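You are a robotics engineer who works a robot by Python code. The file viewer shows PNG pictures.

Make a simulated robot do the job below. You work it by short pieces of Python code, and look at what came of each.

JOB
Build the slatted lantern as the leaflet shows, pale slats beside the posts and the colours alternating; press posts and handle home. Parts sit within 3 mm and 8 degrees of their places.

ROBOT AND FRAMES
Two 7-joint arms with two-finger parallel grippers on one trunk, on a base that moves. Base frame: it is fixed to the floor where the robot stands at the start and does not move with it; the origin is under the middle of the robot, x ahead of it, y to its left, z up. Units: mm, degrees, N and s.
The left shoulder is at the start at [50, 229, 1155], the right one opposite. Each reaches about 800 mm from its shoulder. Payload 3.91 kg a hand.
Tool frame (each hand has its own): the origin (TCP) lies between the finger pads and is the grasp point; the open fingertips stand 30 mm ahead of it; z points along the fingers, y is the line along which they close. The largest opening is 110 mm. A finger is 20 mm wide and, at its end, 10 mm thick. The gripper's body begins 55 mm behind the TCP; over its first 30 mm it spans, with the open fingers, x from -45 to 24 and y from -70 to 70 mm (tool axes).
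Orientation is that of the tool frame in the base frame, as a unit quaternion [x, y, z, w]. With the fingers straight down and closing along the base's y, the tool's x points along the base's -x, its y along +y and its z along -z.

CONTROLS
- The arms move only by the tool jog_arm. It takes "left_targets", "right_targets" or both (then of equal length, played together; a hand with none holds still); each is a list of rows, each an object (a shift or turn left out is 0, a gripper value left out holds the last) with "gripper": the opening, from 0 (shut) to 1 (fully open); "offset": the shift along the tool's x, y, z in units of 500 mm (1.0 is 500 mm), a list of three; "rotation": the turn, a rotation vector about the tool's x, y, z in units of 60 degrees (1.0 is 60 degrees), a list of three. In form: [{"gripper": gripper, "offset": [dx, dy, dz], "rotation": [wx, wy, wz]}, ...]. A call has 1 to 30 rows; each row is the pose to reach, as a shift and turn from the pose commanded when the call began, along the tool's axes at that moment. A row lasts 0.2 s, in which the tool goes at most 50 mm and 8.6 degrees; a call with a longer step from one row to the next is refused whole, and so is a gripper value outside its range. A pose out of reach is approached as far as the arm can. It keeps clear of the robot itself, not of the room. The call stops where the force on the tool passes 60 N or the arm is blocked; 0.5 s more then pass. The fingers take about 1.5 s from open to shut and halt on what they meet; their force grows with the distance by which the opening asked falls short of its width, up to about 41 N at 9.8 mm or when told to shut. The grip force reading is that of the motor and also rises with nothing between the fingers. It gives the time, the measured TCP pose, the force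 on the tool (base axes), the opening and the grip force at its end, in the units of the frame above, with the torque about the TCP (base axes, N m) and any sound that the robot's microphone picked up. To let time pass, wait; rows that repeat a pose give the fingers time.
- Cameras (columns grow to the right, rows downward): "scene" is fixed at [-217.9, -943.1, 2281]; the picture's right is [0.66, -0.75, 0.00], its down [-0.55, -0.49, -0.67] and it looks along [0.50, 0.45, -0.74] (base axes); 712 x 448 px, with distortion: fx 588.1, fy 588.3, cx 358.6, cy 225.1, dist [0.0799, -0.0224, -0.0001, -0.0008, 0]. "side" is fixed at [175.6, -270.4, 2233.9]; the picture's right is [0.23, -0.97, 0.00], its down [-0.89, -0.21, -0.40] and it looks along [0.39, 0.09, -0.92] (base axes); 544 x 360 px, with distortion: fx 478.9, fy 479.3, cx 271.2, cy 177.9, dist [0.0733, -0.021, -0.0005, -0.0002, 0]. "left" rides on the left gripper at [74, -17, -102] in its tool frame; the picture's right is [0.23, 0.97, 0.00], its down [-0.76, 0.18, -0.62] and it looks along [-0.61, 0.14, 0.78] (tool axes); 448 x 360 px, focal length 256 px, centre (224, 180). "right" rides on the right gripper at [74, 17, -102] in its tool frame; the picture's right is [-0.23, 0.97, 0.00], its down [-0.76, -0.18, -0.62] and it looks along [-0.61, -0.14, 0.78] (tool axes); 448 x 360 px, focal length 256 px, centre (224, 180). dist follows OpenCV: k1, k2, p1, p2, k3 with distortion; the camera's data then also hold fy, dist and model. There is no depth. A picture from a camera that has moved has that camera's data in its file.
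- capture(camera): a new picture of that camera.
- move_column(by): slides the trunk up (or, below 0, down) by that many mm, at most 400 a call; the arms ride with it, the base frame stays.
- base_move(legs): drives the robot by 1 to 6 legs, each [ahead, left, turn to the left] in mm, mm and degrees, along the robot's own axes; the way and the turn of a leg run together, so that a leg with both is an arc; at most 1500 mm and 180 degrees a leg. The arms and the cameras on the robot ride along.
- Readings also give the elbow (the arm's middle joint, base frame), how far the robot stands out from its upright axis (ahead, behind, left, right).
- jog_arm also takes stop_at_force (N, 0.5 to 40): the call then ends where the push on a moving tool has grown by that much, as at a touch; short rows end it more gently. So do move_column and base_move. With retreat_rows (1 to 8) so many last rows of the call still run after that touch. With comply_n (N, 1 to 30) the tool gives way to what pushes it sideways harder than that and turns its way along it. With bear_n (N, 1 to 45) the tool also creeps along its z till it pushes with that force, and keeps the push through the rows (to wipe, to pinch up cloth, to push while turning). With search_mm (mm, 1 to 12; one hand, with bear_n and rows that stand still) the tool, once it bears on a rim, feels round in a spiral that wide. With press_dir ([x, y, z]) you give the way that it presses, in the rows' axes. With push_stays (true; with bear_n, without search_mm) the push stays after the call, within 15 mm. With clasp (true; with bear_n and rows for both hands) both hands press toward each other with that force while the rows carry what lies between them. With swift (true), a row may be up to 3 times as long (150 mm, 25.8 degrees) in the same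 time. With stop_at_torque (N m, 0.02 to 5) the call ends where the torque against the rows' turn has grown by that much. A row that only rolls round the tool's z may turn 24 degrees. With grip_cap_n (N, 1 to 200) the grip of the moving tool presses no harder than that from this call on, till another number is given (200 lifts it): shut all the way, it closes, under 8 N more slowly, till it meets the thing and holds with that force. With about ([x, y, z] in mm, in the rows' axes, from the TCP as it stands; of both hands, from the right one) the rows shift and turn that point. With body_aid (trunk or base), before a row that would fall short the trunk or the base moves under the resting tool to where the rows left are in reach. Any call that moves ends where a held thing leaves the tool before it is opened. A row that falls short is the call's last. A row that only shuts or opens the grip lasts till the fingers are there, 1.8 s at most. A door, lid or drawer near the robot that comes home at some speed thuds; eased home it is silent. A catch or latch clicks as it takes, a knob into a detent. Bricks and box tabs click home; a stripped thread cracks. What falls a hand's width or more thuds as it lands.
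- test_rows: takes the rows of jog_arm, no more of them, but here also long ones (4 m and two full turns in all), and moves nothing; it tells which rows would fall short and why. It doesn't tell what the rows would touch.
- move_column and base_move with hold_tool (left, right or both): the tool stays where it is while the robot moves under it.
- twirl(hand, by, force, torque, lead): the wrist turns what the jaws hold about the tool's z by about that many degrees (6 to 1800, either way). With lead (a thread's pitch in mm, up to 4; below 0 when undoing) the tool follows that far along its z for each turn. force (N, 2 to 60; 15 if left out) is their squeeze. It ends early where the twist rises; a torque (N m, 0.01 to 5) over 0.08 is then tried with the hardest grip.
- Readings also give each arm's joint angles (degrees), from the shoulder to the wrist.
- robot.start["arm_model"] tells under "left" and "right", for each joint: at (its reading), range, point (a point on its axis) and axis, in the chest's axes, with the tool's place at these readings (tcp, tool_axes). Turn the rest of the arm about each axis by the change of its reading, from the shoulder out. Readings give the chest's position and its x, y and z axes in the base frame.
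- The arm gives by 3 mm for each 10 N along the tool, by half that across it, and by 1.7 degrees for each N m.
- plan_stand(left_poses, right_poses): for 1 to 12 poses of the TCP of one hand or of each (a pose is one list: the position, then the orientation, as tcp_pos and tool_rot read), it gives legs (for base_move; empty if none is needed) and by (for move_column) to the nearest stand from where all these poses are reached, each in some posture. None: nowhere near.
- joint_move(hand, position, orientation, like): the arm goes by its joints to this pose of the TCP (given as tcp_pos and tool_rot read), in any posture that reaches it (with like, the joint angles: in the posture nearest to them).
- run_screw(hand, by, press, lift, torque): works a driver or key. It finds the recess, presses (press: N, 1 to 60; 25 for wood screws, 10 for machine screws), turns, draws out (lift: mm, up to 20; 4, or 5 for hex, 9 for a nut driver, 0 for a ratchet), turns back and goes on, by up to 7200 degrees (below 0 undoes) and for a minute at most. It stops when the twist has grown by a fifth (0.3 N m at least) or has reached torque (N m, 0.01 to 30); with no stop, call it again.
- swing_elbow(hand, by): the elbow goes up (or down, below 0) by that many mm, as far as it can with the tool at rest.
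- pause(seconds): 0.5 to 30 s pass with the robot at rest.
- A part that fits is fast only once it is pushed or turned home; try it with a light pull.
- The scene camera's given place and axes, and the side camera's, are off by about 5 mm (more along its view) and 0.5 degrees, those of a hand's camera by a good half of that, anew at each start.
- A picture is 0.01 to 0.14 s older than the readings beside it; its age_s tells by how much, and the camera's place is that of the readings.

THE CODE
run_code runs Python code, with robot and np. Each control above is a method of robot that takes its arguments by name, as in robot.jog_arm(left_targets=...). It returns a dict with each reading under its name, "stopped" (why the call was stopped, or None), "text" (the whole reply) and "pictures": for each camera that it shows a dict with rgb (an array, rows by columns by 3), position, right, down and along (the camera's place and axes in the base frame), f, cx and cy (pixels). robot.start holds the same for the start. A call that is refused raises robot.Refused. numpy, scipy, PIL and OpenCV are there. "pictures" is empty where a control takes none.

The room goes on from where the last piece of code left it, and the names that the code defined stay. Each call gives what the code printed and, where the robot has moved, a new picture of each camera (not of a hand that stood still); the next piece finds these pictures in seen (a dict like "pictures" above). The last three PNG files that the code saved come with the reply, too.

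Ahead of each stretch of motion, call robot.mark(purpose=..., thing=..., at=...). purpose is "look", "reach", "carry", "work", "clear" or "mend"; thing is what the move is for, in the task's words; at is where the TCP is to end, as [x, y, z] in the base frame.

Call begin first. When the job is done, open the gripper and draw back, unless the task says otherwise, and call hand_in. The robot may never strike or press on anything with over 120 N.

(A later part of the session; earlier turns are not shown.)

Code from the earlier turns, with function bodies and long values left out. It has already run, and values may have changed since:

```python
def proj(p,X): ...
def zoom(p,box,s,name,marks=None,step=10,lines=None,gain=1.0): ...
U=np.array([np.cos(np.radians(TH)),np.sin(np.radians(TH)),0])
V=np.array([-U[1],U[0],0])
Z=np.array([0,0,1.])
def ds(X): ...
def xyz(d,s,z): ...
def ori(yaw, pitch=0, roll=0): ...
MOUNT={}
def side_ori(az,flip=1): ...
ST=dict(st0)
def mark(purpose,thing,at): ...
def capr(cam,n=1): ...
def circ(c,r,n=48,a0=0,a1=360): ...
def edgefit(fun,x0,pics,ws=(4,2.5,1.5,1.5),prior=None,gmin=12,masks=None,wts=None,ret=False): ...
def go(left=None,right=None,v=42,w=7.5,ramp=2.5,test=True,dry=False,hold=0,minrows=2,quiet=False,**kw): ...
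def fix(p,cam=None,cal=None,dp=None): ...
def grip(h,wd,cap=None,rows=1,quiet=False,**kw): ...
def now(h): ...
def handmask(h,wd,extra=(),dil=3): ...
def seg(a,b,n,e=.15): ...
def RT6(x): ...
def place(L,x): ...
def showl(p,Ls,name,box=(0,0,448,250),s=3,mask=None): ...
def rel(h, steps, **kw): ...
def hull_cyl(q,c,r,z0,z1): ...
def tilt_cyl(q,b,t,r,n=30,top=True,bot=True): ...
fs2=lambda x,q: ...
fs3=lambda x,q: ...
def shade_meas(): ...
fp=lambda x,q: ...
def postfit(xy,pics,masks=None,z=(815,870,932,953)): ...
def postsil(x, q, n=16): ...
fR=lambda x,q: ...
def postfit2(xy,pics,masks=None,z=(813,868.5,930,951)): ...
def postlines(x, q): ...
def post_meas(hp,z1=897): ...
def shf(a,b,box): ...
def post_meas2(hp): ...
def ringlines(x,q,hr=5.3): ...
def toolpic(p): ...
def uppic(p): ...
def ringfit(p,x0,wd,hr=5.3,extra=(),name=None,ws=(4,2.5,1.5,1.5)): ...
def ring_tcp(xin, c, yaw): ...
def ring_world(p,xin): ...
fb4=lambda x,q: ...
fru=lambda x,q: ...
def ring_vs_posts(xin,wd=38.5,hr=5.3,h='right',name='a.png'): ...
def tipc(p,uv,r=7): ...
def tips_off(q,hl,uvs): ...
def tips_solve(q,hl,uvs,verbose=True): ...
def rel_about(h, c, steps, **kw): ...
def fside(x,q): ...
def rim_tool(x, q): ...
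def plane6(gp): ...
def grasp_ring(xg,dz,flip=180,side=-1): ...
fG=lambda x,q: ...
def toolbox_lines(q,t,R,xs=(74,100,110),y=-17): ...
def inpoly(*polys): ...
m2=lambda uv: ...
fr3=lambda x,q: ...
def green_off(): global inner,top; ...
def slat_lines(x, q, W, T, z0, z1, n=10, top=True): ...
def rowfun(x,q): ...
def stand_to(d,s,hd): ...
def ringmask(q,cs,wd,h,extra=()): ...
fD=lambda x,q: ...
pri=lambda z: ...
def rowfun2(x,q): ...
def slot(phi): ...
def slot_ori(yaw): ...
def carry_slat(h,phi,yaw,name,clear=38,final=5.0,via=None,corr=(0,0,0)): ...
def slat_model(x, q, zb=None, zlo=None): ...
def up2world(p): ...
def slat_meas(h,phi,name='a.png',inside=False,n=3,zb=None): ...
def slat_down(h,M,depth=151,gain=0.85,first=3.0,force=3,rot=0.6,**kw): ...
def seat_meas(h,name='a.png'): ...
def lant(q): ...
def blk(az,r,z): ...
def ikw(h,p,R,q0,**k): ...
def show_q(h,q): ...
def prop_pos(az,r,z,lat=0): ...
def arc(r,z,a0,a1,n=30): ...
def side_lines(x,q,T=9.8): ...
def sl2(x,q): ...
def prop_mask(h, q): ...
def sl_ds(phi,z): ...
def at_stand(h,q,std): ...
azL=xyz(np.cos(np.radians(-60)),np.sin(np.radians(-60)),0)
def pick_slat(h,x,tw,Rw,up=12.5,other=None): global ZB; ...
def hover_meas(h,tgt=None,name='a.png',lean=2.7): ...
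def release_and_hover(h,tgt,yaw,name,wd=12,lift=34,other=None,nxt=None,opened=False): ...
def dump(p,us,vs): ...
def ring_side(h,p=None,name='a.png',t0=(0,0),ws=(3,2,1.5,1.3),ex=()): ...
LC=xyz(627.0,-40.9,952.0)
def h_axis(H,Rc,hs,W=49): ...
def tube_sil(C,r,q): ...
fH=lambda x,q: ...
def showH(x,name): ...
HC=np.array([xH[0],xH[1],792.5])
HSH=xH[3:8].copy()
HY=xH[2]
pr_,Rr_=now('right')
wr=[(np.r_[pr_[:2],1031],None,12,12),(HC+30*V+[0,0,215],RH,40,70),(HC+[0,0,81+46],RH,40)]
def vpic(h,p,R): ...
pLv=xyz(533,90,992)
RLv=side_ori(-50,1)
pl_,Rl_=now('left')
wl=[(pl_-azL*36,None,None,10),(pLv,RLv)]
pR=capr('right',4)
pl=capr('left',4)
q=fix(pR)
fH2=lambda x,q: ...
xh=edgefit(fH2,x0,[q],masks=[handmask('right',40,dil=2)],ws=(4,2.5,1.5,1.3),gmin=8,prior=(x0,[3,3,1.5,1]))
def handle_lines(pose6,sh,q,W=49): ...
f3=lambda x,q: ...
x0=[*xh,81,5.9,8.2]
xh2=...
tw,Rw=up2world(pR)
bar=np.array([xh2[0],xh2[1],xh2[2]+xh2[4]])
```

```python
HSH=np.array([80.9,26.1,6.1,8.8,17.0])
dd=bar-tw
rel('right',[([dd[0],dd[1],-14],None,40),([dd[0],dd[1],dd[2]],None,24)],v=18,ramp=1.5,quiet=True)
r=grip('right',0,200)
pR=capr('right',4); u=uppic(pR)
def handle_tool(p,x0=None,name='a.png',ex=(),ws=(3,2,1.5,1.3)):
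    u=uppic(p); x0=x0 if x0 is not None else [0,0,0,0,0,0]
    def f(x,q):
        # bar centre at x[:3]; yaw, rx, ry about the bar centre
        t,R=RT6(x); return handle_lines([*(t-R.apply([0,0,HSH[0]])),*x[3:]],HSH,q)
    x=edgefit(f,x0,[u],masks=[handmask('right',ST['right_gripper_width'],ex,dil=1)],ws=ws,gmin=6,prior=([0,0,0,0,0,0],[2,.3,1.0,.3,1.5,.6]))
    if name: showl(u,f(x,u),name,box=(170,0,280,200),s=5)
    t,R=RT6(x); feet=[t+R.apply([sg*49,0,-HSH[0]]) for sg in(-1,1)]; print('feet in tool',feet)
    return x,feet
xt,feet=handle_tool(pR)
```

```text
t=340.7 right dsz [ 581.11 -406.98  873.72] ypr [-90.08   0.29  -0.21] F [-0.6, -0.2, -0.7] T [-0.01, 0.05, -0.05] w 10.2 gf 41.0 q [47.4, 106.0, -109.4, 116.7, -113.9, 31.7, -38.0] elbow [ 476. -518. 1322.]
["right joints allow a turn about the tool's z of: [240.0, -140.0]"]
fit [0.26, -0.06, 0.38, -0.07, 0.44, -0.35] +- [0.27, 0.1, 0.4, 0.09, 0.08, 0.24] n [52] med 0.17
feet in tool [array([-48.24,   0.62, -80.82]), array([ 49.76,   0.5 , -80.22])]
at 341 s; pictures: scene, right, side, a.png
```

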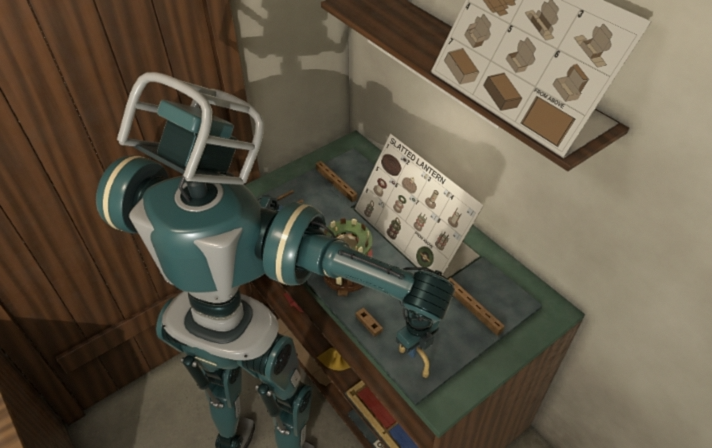

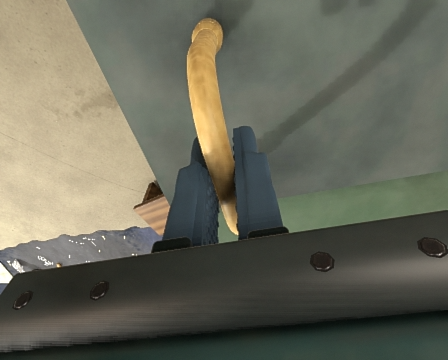

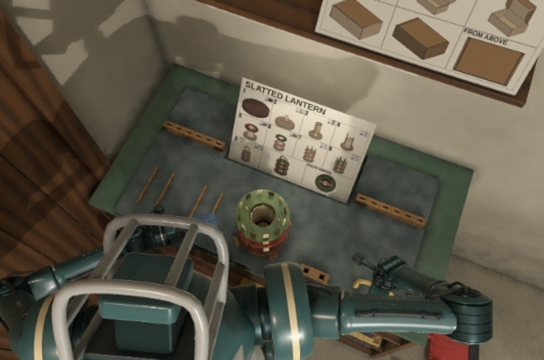

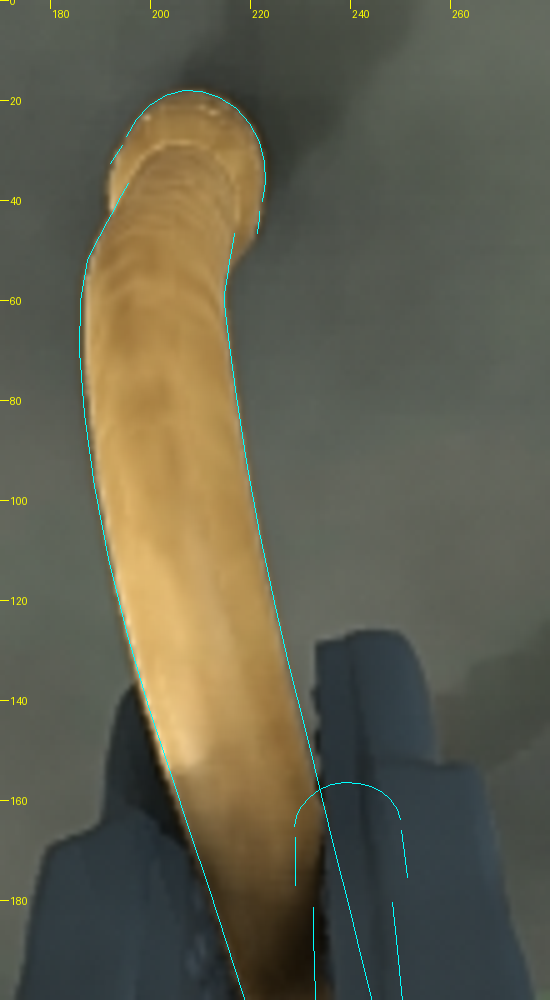

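```python
LC=xyz(627.6,-40.3,951.5); LCd=ds(LC); LY=81.3
p,R=now('right'); Rt=ori(LY-180); zt=965+81
tgt=LC-Rt.apply([-0.7,0.5,0]); tgt[2]=0
mark('carry','handle',tgt+[0,0,1034])
w=[(p+[0,0,34],None,None,14),(xyz(600,-300,1074),Rt,None,75),(tgt+[0,0,1074],Rt,None,12),(tgt+[0,0,1056],Rt)]
r=go(right=w,v=36,w=7)
pR=capr('right',4); pl=capr('left',4)
zoom(pR,(60,0,400,250),4,'a.png',step=20); zoom(pl,(130,0,340,170),6,'b.png',step=20,gain=1.3)
```

```text
t=344.5 right dsz [ 629.25  -37.84 1055.88] ypr [-89.27  -0.22   0.34] F [0.3, 0.0, 0.1] T [-0.02, -0.01, -0.01] w 10.2 gf 41.2 q [64.2, 51.8, -67.9, 123.7, -102.7, 100.0, 7.2] elbow [ 650. -334. 1199.]
["right joints allow a turn about the tool's z of: [170.0, -180.0]"]
at 345 s; pictures: scene, right, side, a.png, b.png
```

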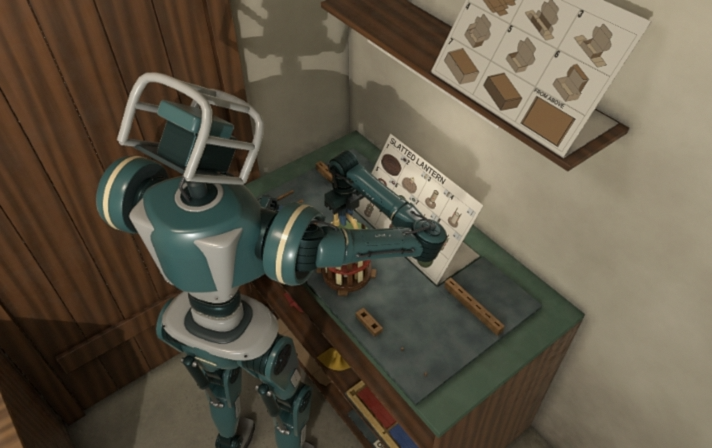

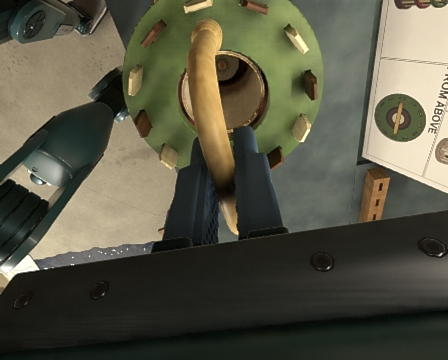

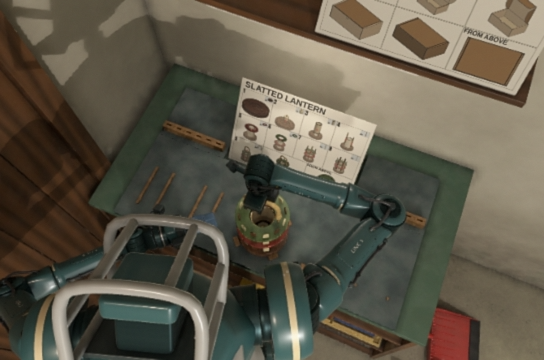

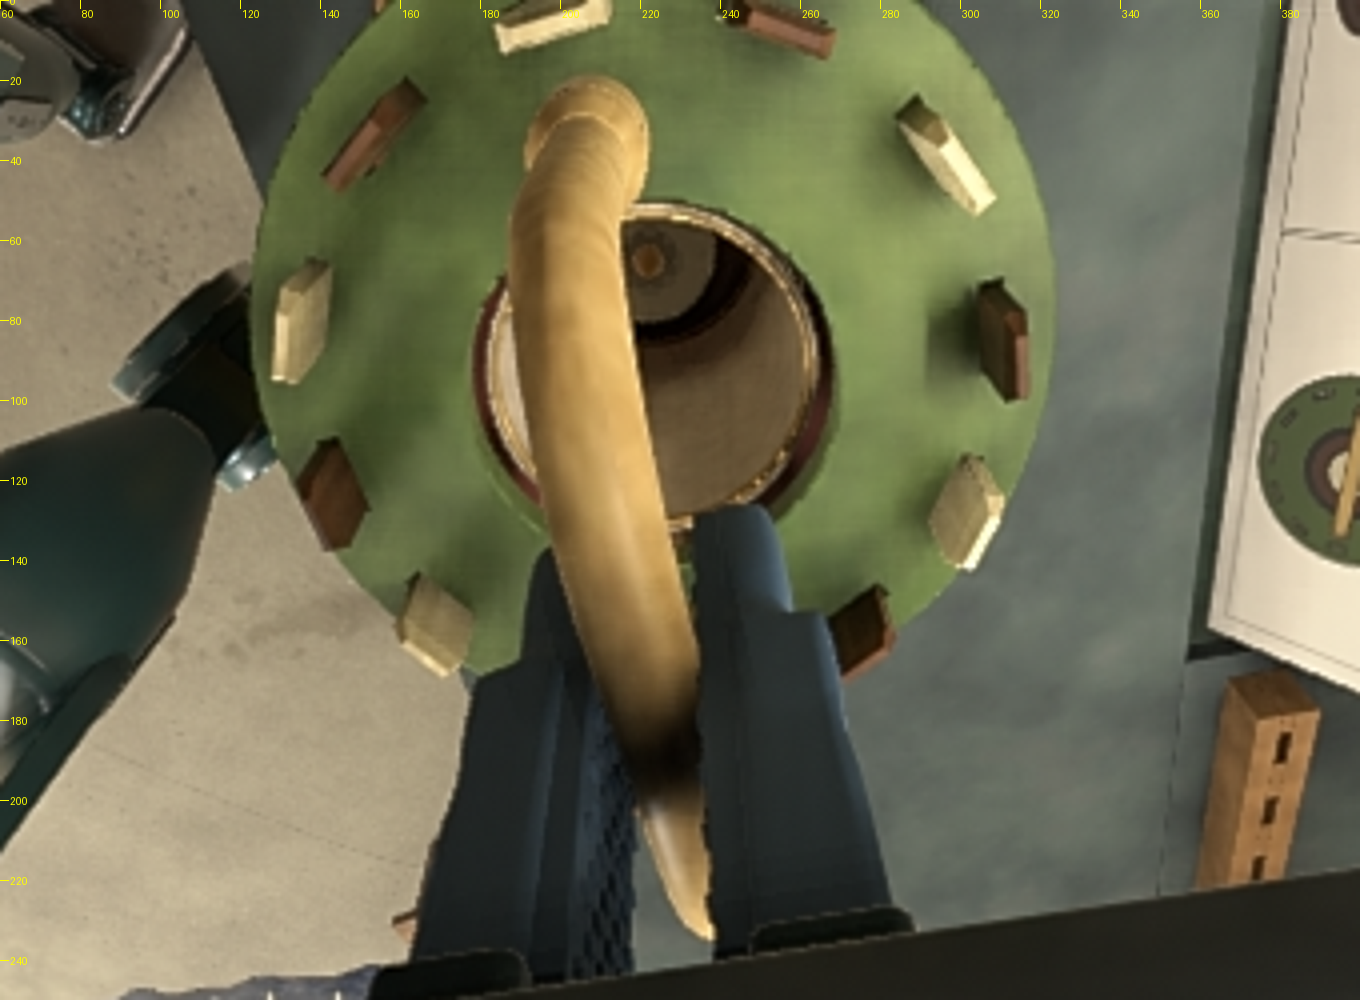

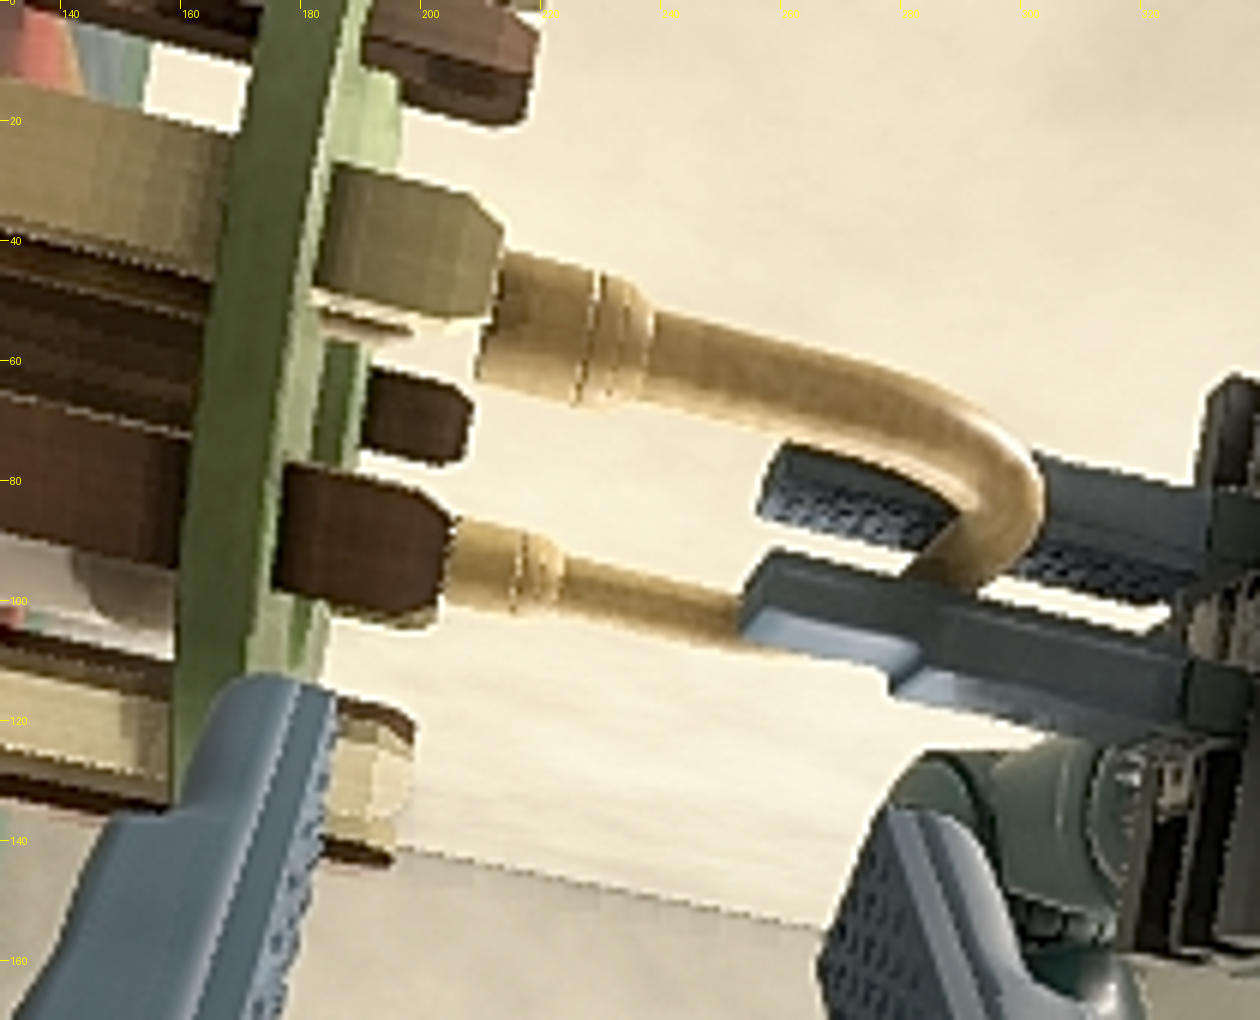

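```python
from scipy.spatial import ConvexHull
def slat_pts(phi,h=21.6):
    a=np.radians(phi-90); er=np.array([np.cos(a),np.sin(a),0]); et=np.cross(Z,er); c=66*er
    return np.array([c+sa*w*et+sb*t*er+[0,0,z] for (w,t,z) in((8,1.9,0),(8,1.9,h-4.5),(4.5,1.0,h)) for sa in(-1,1) for sb in(-1,1)])
def slat_hulls(x,q,phis):
    t,R=RT6(x); out={}
    for ph in phis:
        P=slat_pts(ph)@R.as_matrix().T+t; out[ph]=list(ConvexHull(proj(q,P)).vertices)
    return out
def lant_lines(x,q,HU,rims=True):
    L=[circ([0,0,0],77.5,96),circ([0,0,0],37.4,48)] if rims else []
    for ph,vs in HU.items():
        P=slat_pts(ph)
        for a,b in zip(vs,vs[1:]+vs[:1]):
            if np.linalg.norm(P[a]-P[b])>3.5: L.append(seg(P[a],P[b],3 if np.linalg.norm(P[a]-P[b])>8 else 2,.25))
    return place(L,x)
q=fix(pR); tw,Rw=up2world(pR)
xt,feet=handle_tool(pR,list(xt),name='b.png')
t_,R_=RT6(xt); C=Rw.apply(R_.apply(h_axis(HSH[0],HSH[1],0)-[0,0,HSH[0]])+t_)+tw
ex=[proj(q,np.array([c+d for c in(C[i],C[i+1]) for d in np.r_[np.eye(3),-np.eye(3)]*7.5])) for i in range(len(C)-1)]+[hull_cyl(q,Rw.apply(f_)+tw,9.5,tw[2]-81,tw[2]-60) for f_ in feet]
m=handmask('right',10,ex,dil=2)
x0=[*LC,LY,0,0]; phis=[0,30,60,90,120,150,180,210,330]
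xg=edgefit(lambda x,q: place([circ([0,0,0],77.5,96),circ([0,0,0],37.4,48)],x),x0,[q],masks=[m],ws=(4,2,1.3),prior=(x0,[5,5,2,.01,.4,.4]))
HU=slat_hulls(xg,q,phis)
xg=edgefit(lambda x,q: lant_lines(x,q,HU),xg,[q],masks=[m],ws=(2,1.5,1.3),prior=(x0,[5,5,2,2,.4,.4]))
showl(q,lant_lines(xg,q,HU),'a.png',box=(110,0,340,190),s=6)
def posts_of(xg):
    t,R=RT6(xg); return [t+R.apply([sg*49,0,12.2]) for sg in(1,-1)]
for f_,P in zip(feet,posts_of(xg)): print('foot - post (d,s,z)',ds(Rw.apply(f_)+tw-P))
print(ds(xg[:3]),xg[3:])
```

```text
fit [0.98, 0.18, 0.86, 0.11, 0.12, 0.06] +- [0.3, 0.13, 0.48, 0.09, 0.1, 0.25] n [53] med 0.21
feet in tool [array([-48.11,   0.25, -79.99]), array([ 49.89,   0.44, -80.1 ])]
fit [612.19, -144.8, 952.54, 81.3, 0.71, -0.31] +- [0.1, 0.11, 0.16, 0.01, 0.41, 0.24] n [70] med 0.24
fit [612.19, -144.55, 952.27, 81.03, 0.12, -0.38] +- [0.04, 0.06, 0.12, 0.06, 0.18, 0.12] n [203] med 0.36
foot - post (d,s,z) [ 2.35  1.42 10.98]
foot - post (d,s,z) [ 2.62  1.42 11.55]
[627.75 -39.89 952.27] [81.03  0.12 -0.38]
at 345 s; pictures: b.png, a.png
```

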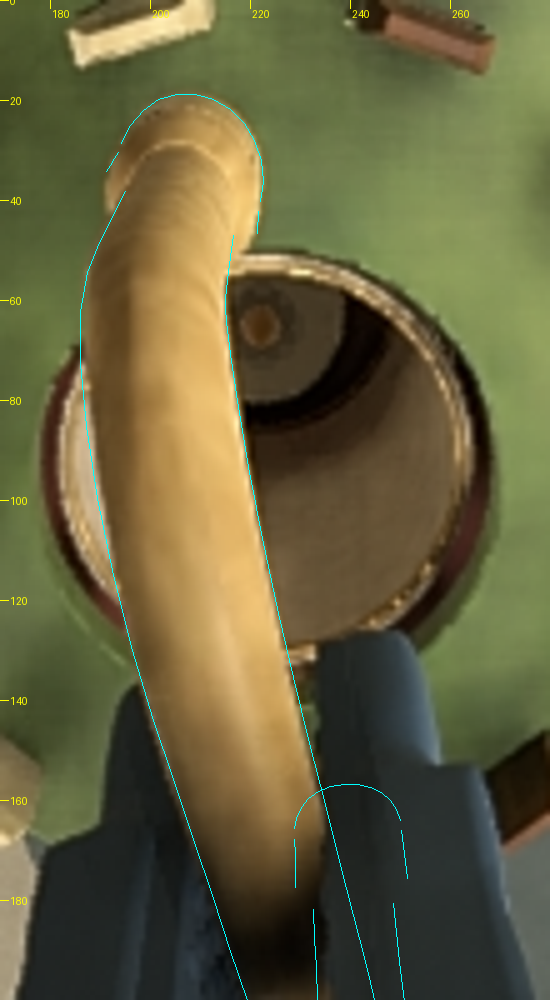

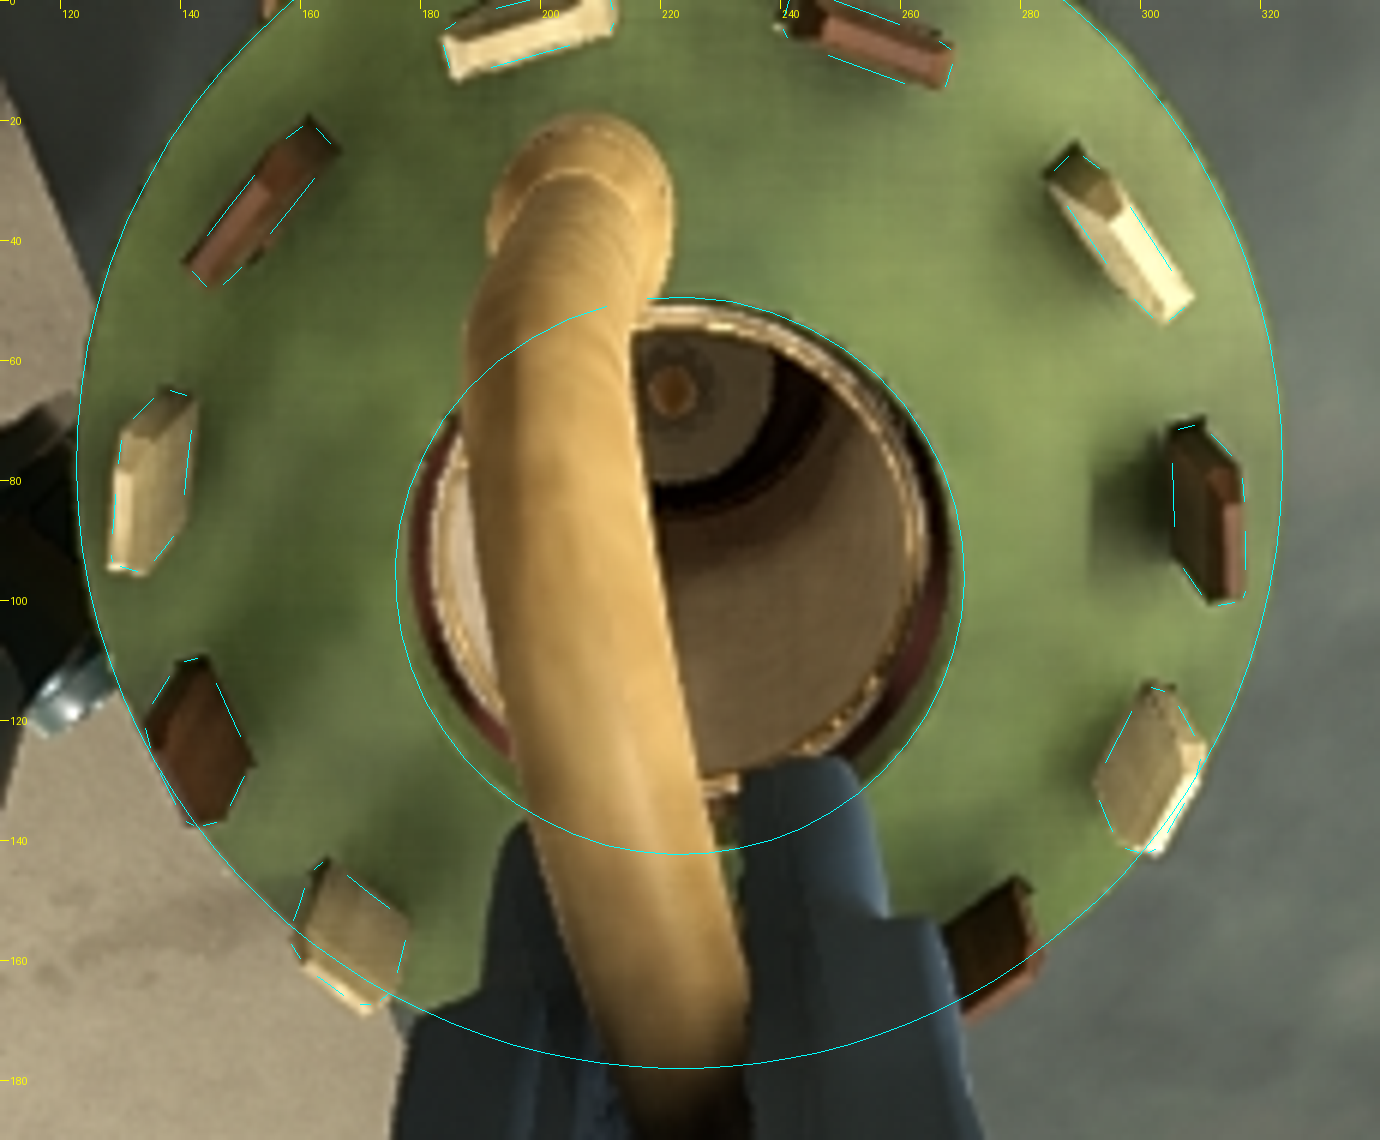

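```python
ql=fix(pl)
hp=np.r_[Rw.apply(t_-R_.apply([0,0,HSH[0]]))+tw, np.degrees(np.arctan2(*(Rw*R_).apply([1,0,0])[[1,0]])),0,0]
# fit handle and lantern separately in the left picture, each free along the picture plane
e1=np.array(ql['down'])*[1,1,0]; vd=(LC-ql['position'])*[1,1,0]; vd/=np.linalg.norm(vd); e1=np.cross(Z,vd)
def fHl(x,q):
    L=handle_lines(hp+np.r_[x[0]*e1+x[1]*Z,x[2],0,0],HSH,q); return [L[0][:9],L[1][:9],L[0][-4:],L[1][-4:],L[2],L[3],L[5],L[6]]
xa=edgefit(fHl,[0,0,0],[ql],ws=(3,2,1.3),gmin=8,prior=([0,0,0],[3,3,1]))
HUl=slat_hulls(xg,ql,[60,90,120])
def fLl(x,q): return lant_lines(xg+np.r_[x[0]*e1+x[1]*Z,0,0,0],q,HUl,rims=False)
xb=edgefit(fLl,[0,0],[ql],ws=(3,2,1.3),gmin=8,prior=([0,0],[3,3]))
xg2=xg+np.r_[xb[0]*e1+xb[1]*Z,0,0,0]
PLn=[]
for P in posts_of(xg2): PLn+=tube_sil(np.array([P-[0,0,12],P-[0,0,8],P-[0,0,4]]),3.25,ql)+[circ(P,1.9,16)]
showl(ql,fHl(xa,ql)+fLl(xb,ql)+PLn,'a.png',box=(170,10,270,115),s=11)
print('e1',ds(e1),'handle minus lantern shift along e1',xa[0]-xb[0],'z',xa[1]-xb[1])
```

```text
fit [-0.2, -2.81, 0.93] +- [0.14, 0.94, 0.18] n [32] med 0.27
fit [-0.71, 0.93] +- [0.1, 0.08] n [40] med 0.32
e1 [ 0.92  0.38 -0.  ] handle minus lantern shift along e1 0.511970195683913 z -3.7478290034045
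at 345 s; pictures: a.png
```

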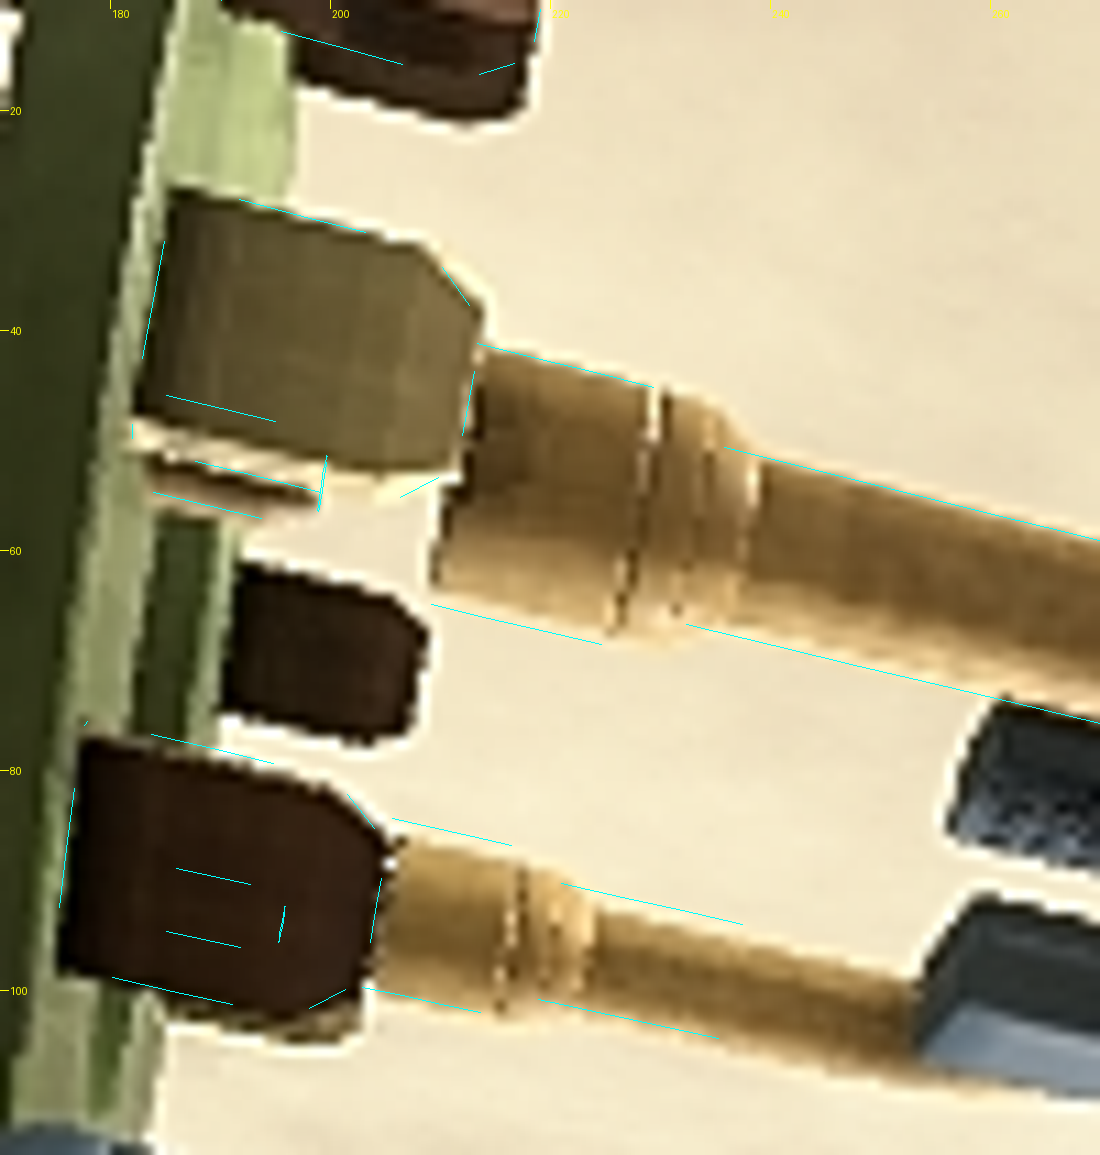

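```python
p,R=now('right'); z_hover=p[2]; sft=-2.2*U-1.3*V
r=go(right=[(p+sft+[0,0,-5],R),(p+sft+[0,0,-24.5],R)],v=2.5,ramp=1,stop_at_force=4)
p2,_=now('right'); print('socket bottom above ring top',11.25+12.2-(z_hover-p2[2]),r.get('heard'))
pR=capr('right',4); pl=capr('left',4)
zoom(pR,(100,0,360,200),4,'a.png',step=20); zoom(pl,(160,10,290,130),9,'b.png',step=20,gain=1.3)
```

```text
t=347.4 right dsz [ 626.09  -40.05 1034.54] ypr [-89.27   0.11   0.27] F [0.9, -0.7, 0.4] T [0.12, 0.02, 0.0] w 10.2 gf 41.5 q [61.6, 52.4, -69.3, 123.9, -105.7, 97.3, 6.8] elbow [ 646. -340. 1190.]
STOPPED stopped in row 12 (right hand): the force on the tool changed by as much as was asked; the commanded pose now lies on the row's line, as far along as the tool got
["right joints allow a turn about the tool's z of: [170.0, -180.0]", 'heard: snap', "stopped in row 12 (right hand): the force on the tool changed by as much as was asked; the commanded pose now lies on the row's line, as far along as the tool got"]
socket bottom above ring top 2.1035736765958966 snap
at 347 s; pictures: scene, right, side, a.png, b.png
```

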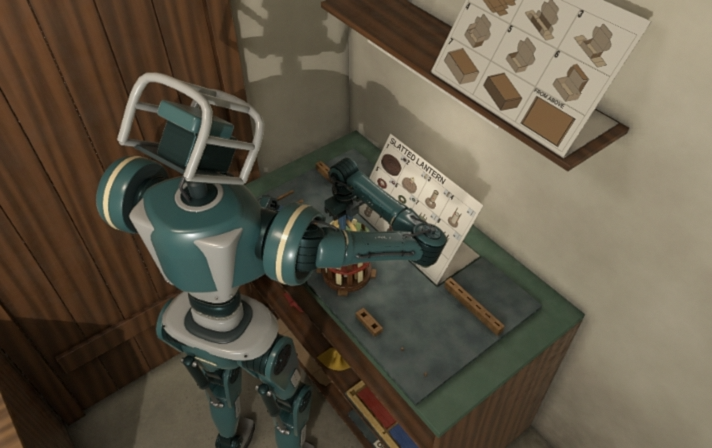

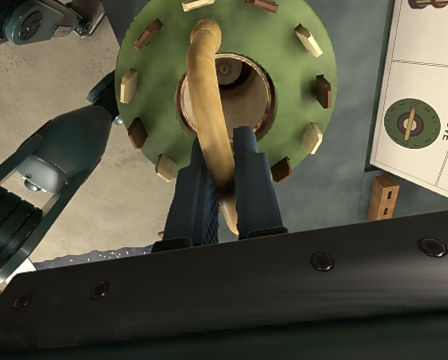

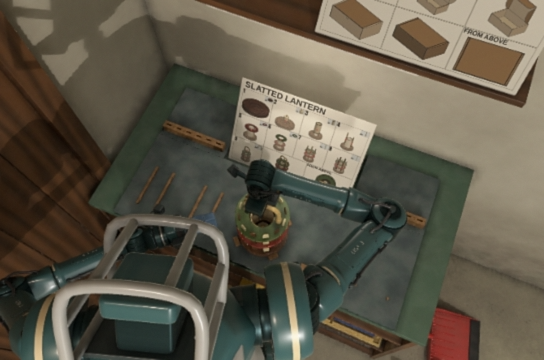

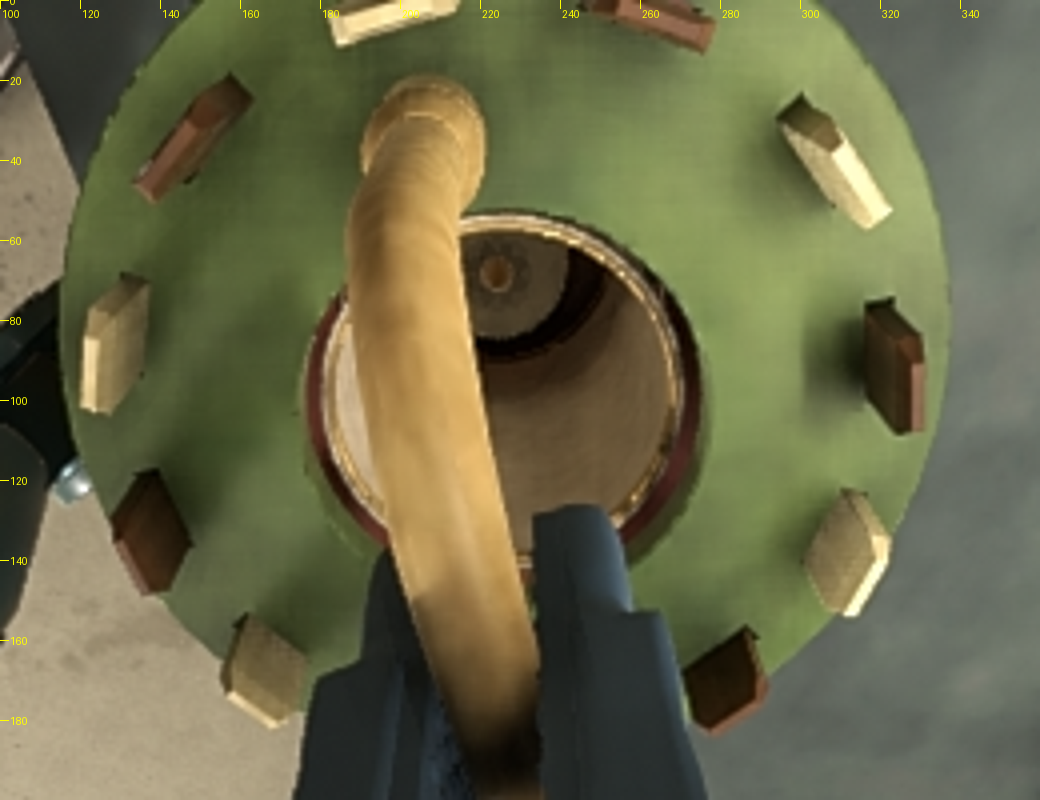

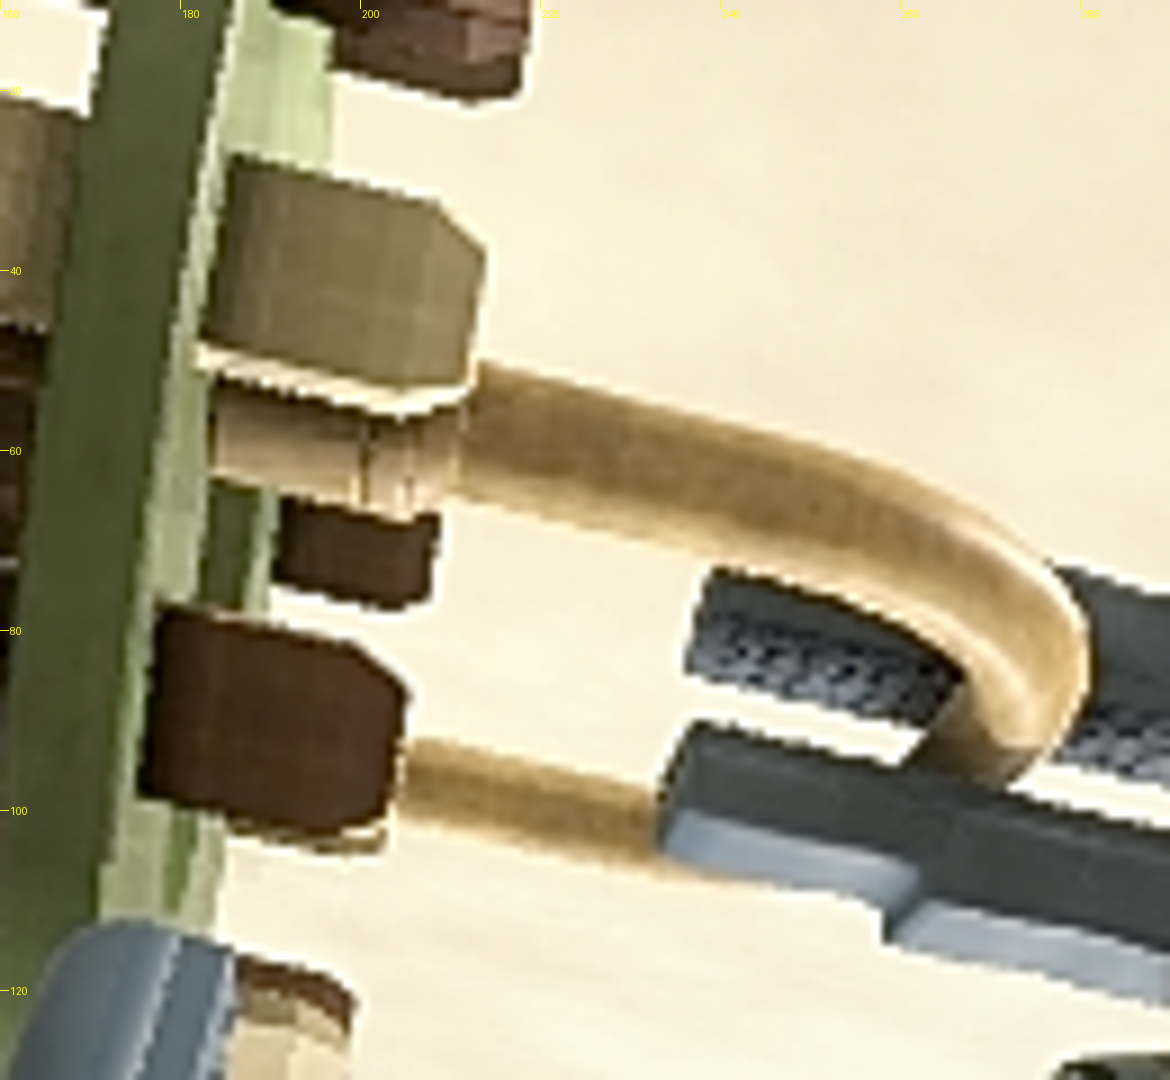

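```python
p,R=now('right'); mark('work','press the handle home',p-[0,0,1])
r=go(right=[(p+[0,0,-12],R)],v=1.6,ramp=1,stop_at_force=17)
print(r.get('heard'),r.get('right_mean force'))
pl1=capr('left',4); zoom(pl1,(160,10,290,130),9,'b.png',step=20,gain=1.3)
```

```text
t=349.4 right dsz [ 627.16  -40.68 1033.86] ypr [-89.19  -0.03   0.49] F [0.3, -0.8, 0.5] T [0.08, -0.09, -0.01] w 10.2 gf 40.9 q [61.6, 52.4, -69.3, 123.9, -105.9, 97.4, 6.7] elbow [ 646. -340. 1190.]
STOPPED stopped in row 7 (right hand): the force on the tool changed by as much as was asked; the commanded pose now lies on the row's line, as far along as the tool got
["right joints allow a turn about the tool's z of: [170.0, -180.0]", "stopped in row 7 (right hand): the force on the tool changed by as much as was asked; the commanded pose now lies on the row's line, as far along as the tool got"]
None None
at 349 s; pictures: scene, side, b.png
```

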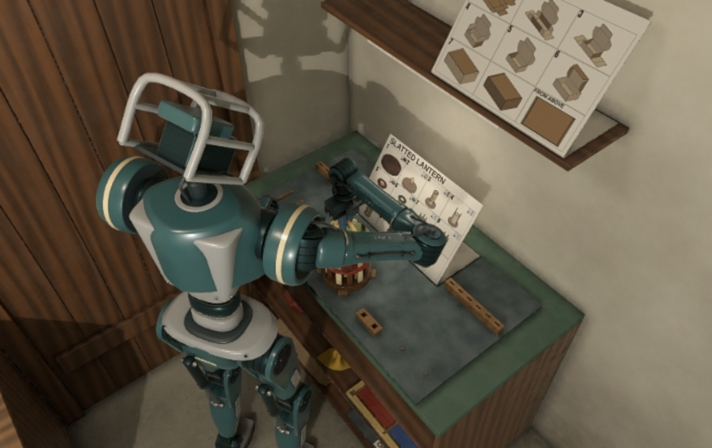

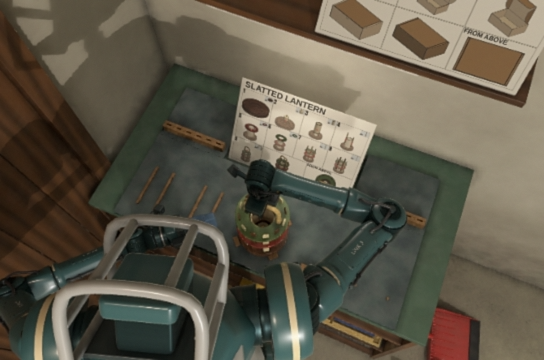

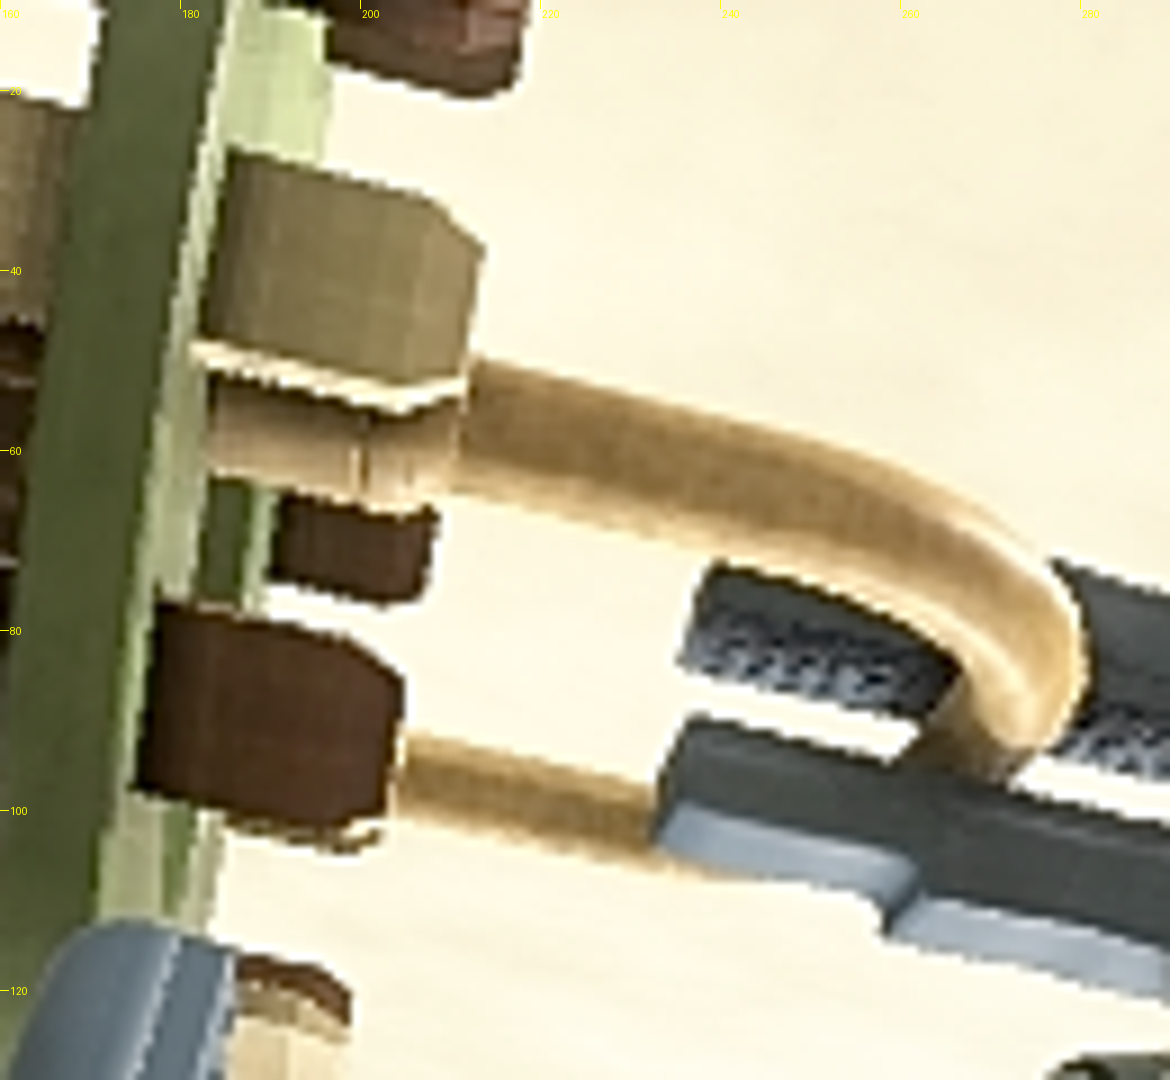

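```python
p,R=now('right'); mark('work','try the handle with a light pull',p+[0,0,1])
r=go(right=[(p+[0,0,4.5],R)],v=0.9,ramp=1,stop_at_force=3)
print(r.get('heard'),r.get('right_mean force'))
pl2=capr('left',4); zoom(pl2,(160,10,290,130),9,'b.png',step=20,gain=1.3)
```

```text
t=350.7 right dsz [ 627.11  -40.6  1033.88] ypr [-89.2   -0.05   0.47] F [0.3, -1.4, -0.6] T [0.1, -0.07, 0.01] w 10.2 gf 40.9 q [61.6, 52.4, -69.3, 123.9, -105.9, 97.4, 6.8] elbow [ 646. -340. 1190.]
STOPPED stopped in row 4 (right hand): the force on the tool changed by as much as was asked; the commanded pose now lies on the row's line, as far along as the tool got
["right joints allow a turn about the tool's z of: [170.0, -180.0]", "stopped in row 4 (right hand): the force on the tool changed by as much as was asked; the commanded pose now lies on the row's line, as far along as the tool got"]
None None
at 351 s; pictures: scene, side, b.png
```

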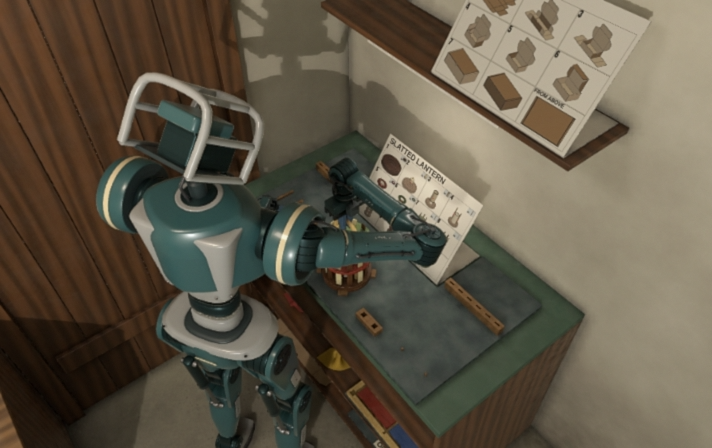

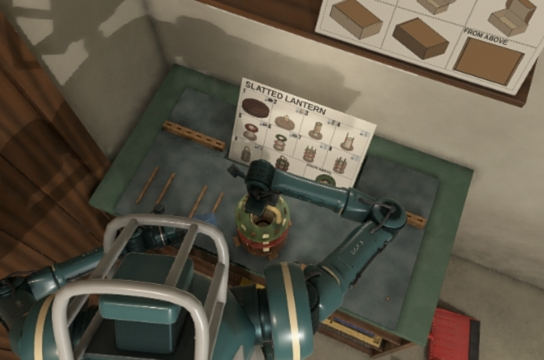

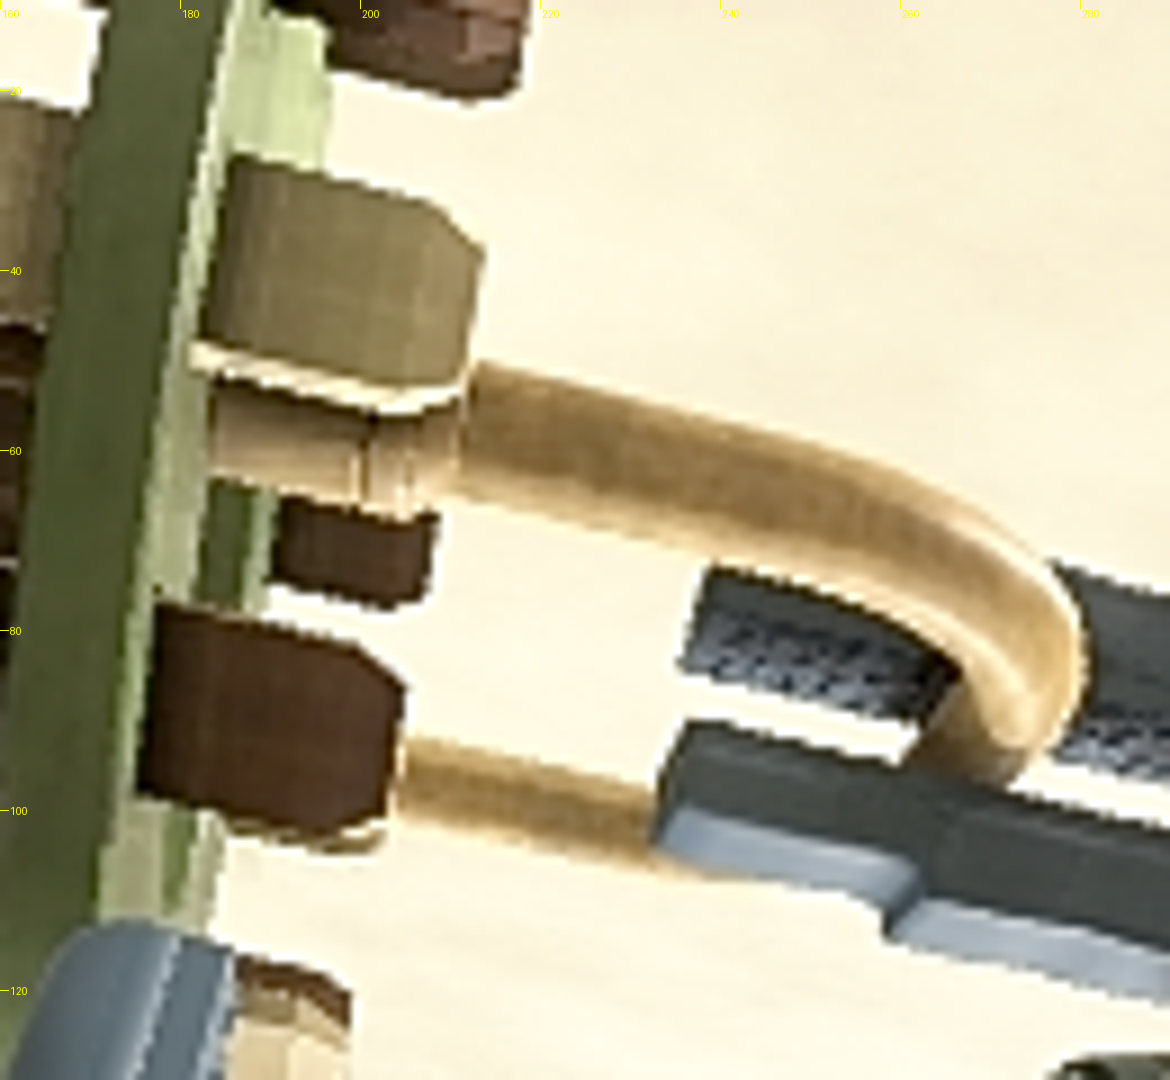

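```python
p,R=now('right'); pl_,Rl_=now('left')
mark('clear','handle',p+[0,0,140])
grip('right',34,quiet=True)
az50=xyz(np.cos(np.radians(-50)),np.sin(np.radians(-50)),0)
r=go(right=[(p+[0,0,50],None,60,10),(p+[0,0,140],None,60)],left=[(pl_-az50*75,None)],v=30)
pR=capr('right',4); pl=capr('left',4); pd=capr('side',5); ps=capr('scene',5)
zoom(pR,(120,0,330,160),6,'a.png',step=20); 
im=zoom(pl,(20,0,310,190),4.5,None,step=None,gain=1.3).rotate(90,expand=True); im.save('b.png')
```

```text
t=353.5 left dsz [485.58 145.87 994.41] ypr [-140.17    0.15   89.92] F [0.5, 0.0, 0.3] T [0.01, 0.01, 0.03] w 51.5 gf 0.0 q [30.0, 51.6, -75.9, 109.0, -3.1, 27.1, -46.9] elbow [ 116.  421. 1104.]
t=353.5 right dsz [ 626.04  -39.81 1175.82] ypr [-89.3   -0.23   0.16] F [0.1, -0.3, 0.8] T [-0.01, 0.01, -0.01] w 60.3 gf 0.1 q [89.9, 52.4, -73.3, 122.6, -81.1, 104.2, 10.7] elbow [ 666. -327. 1291.]
["left joints allow a turn about the tool's z of: [170.0, -270.0]", "right joints allow a turn about the tool's z of: [160.0, -180.0]"]
at 354 s; pictures: scene, right, left, side, a.png, b.png
```

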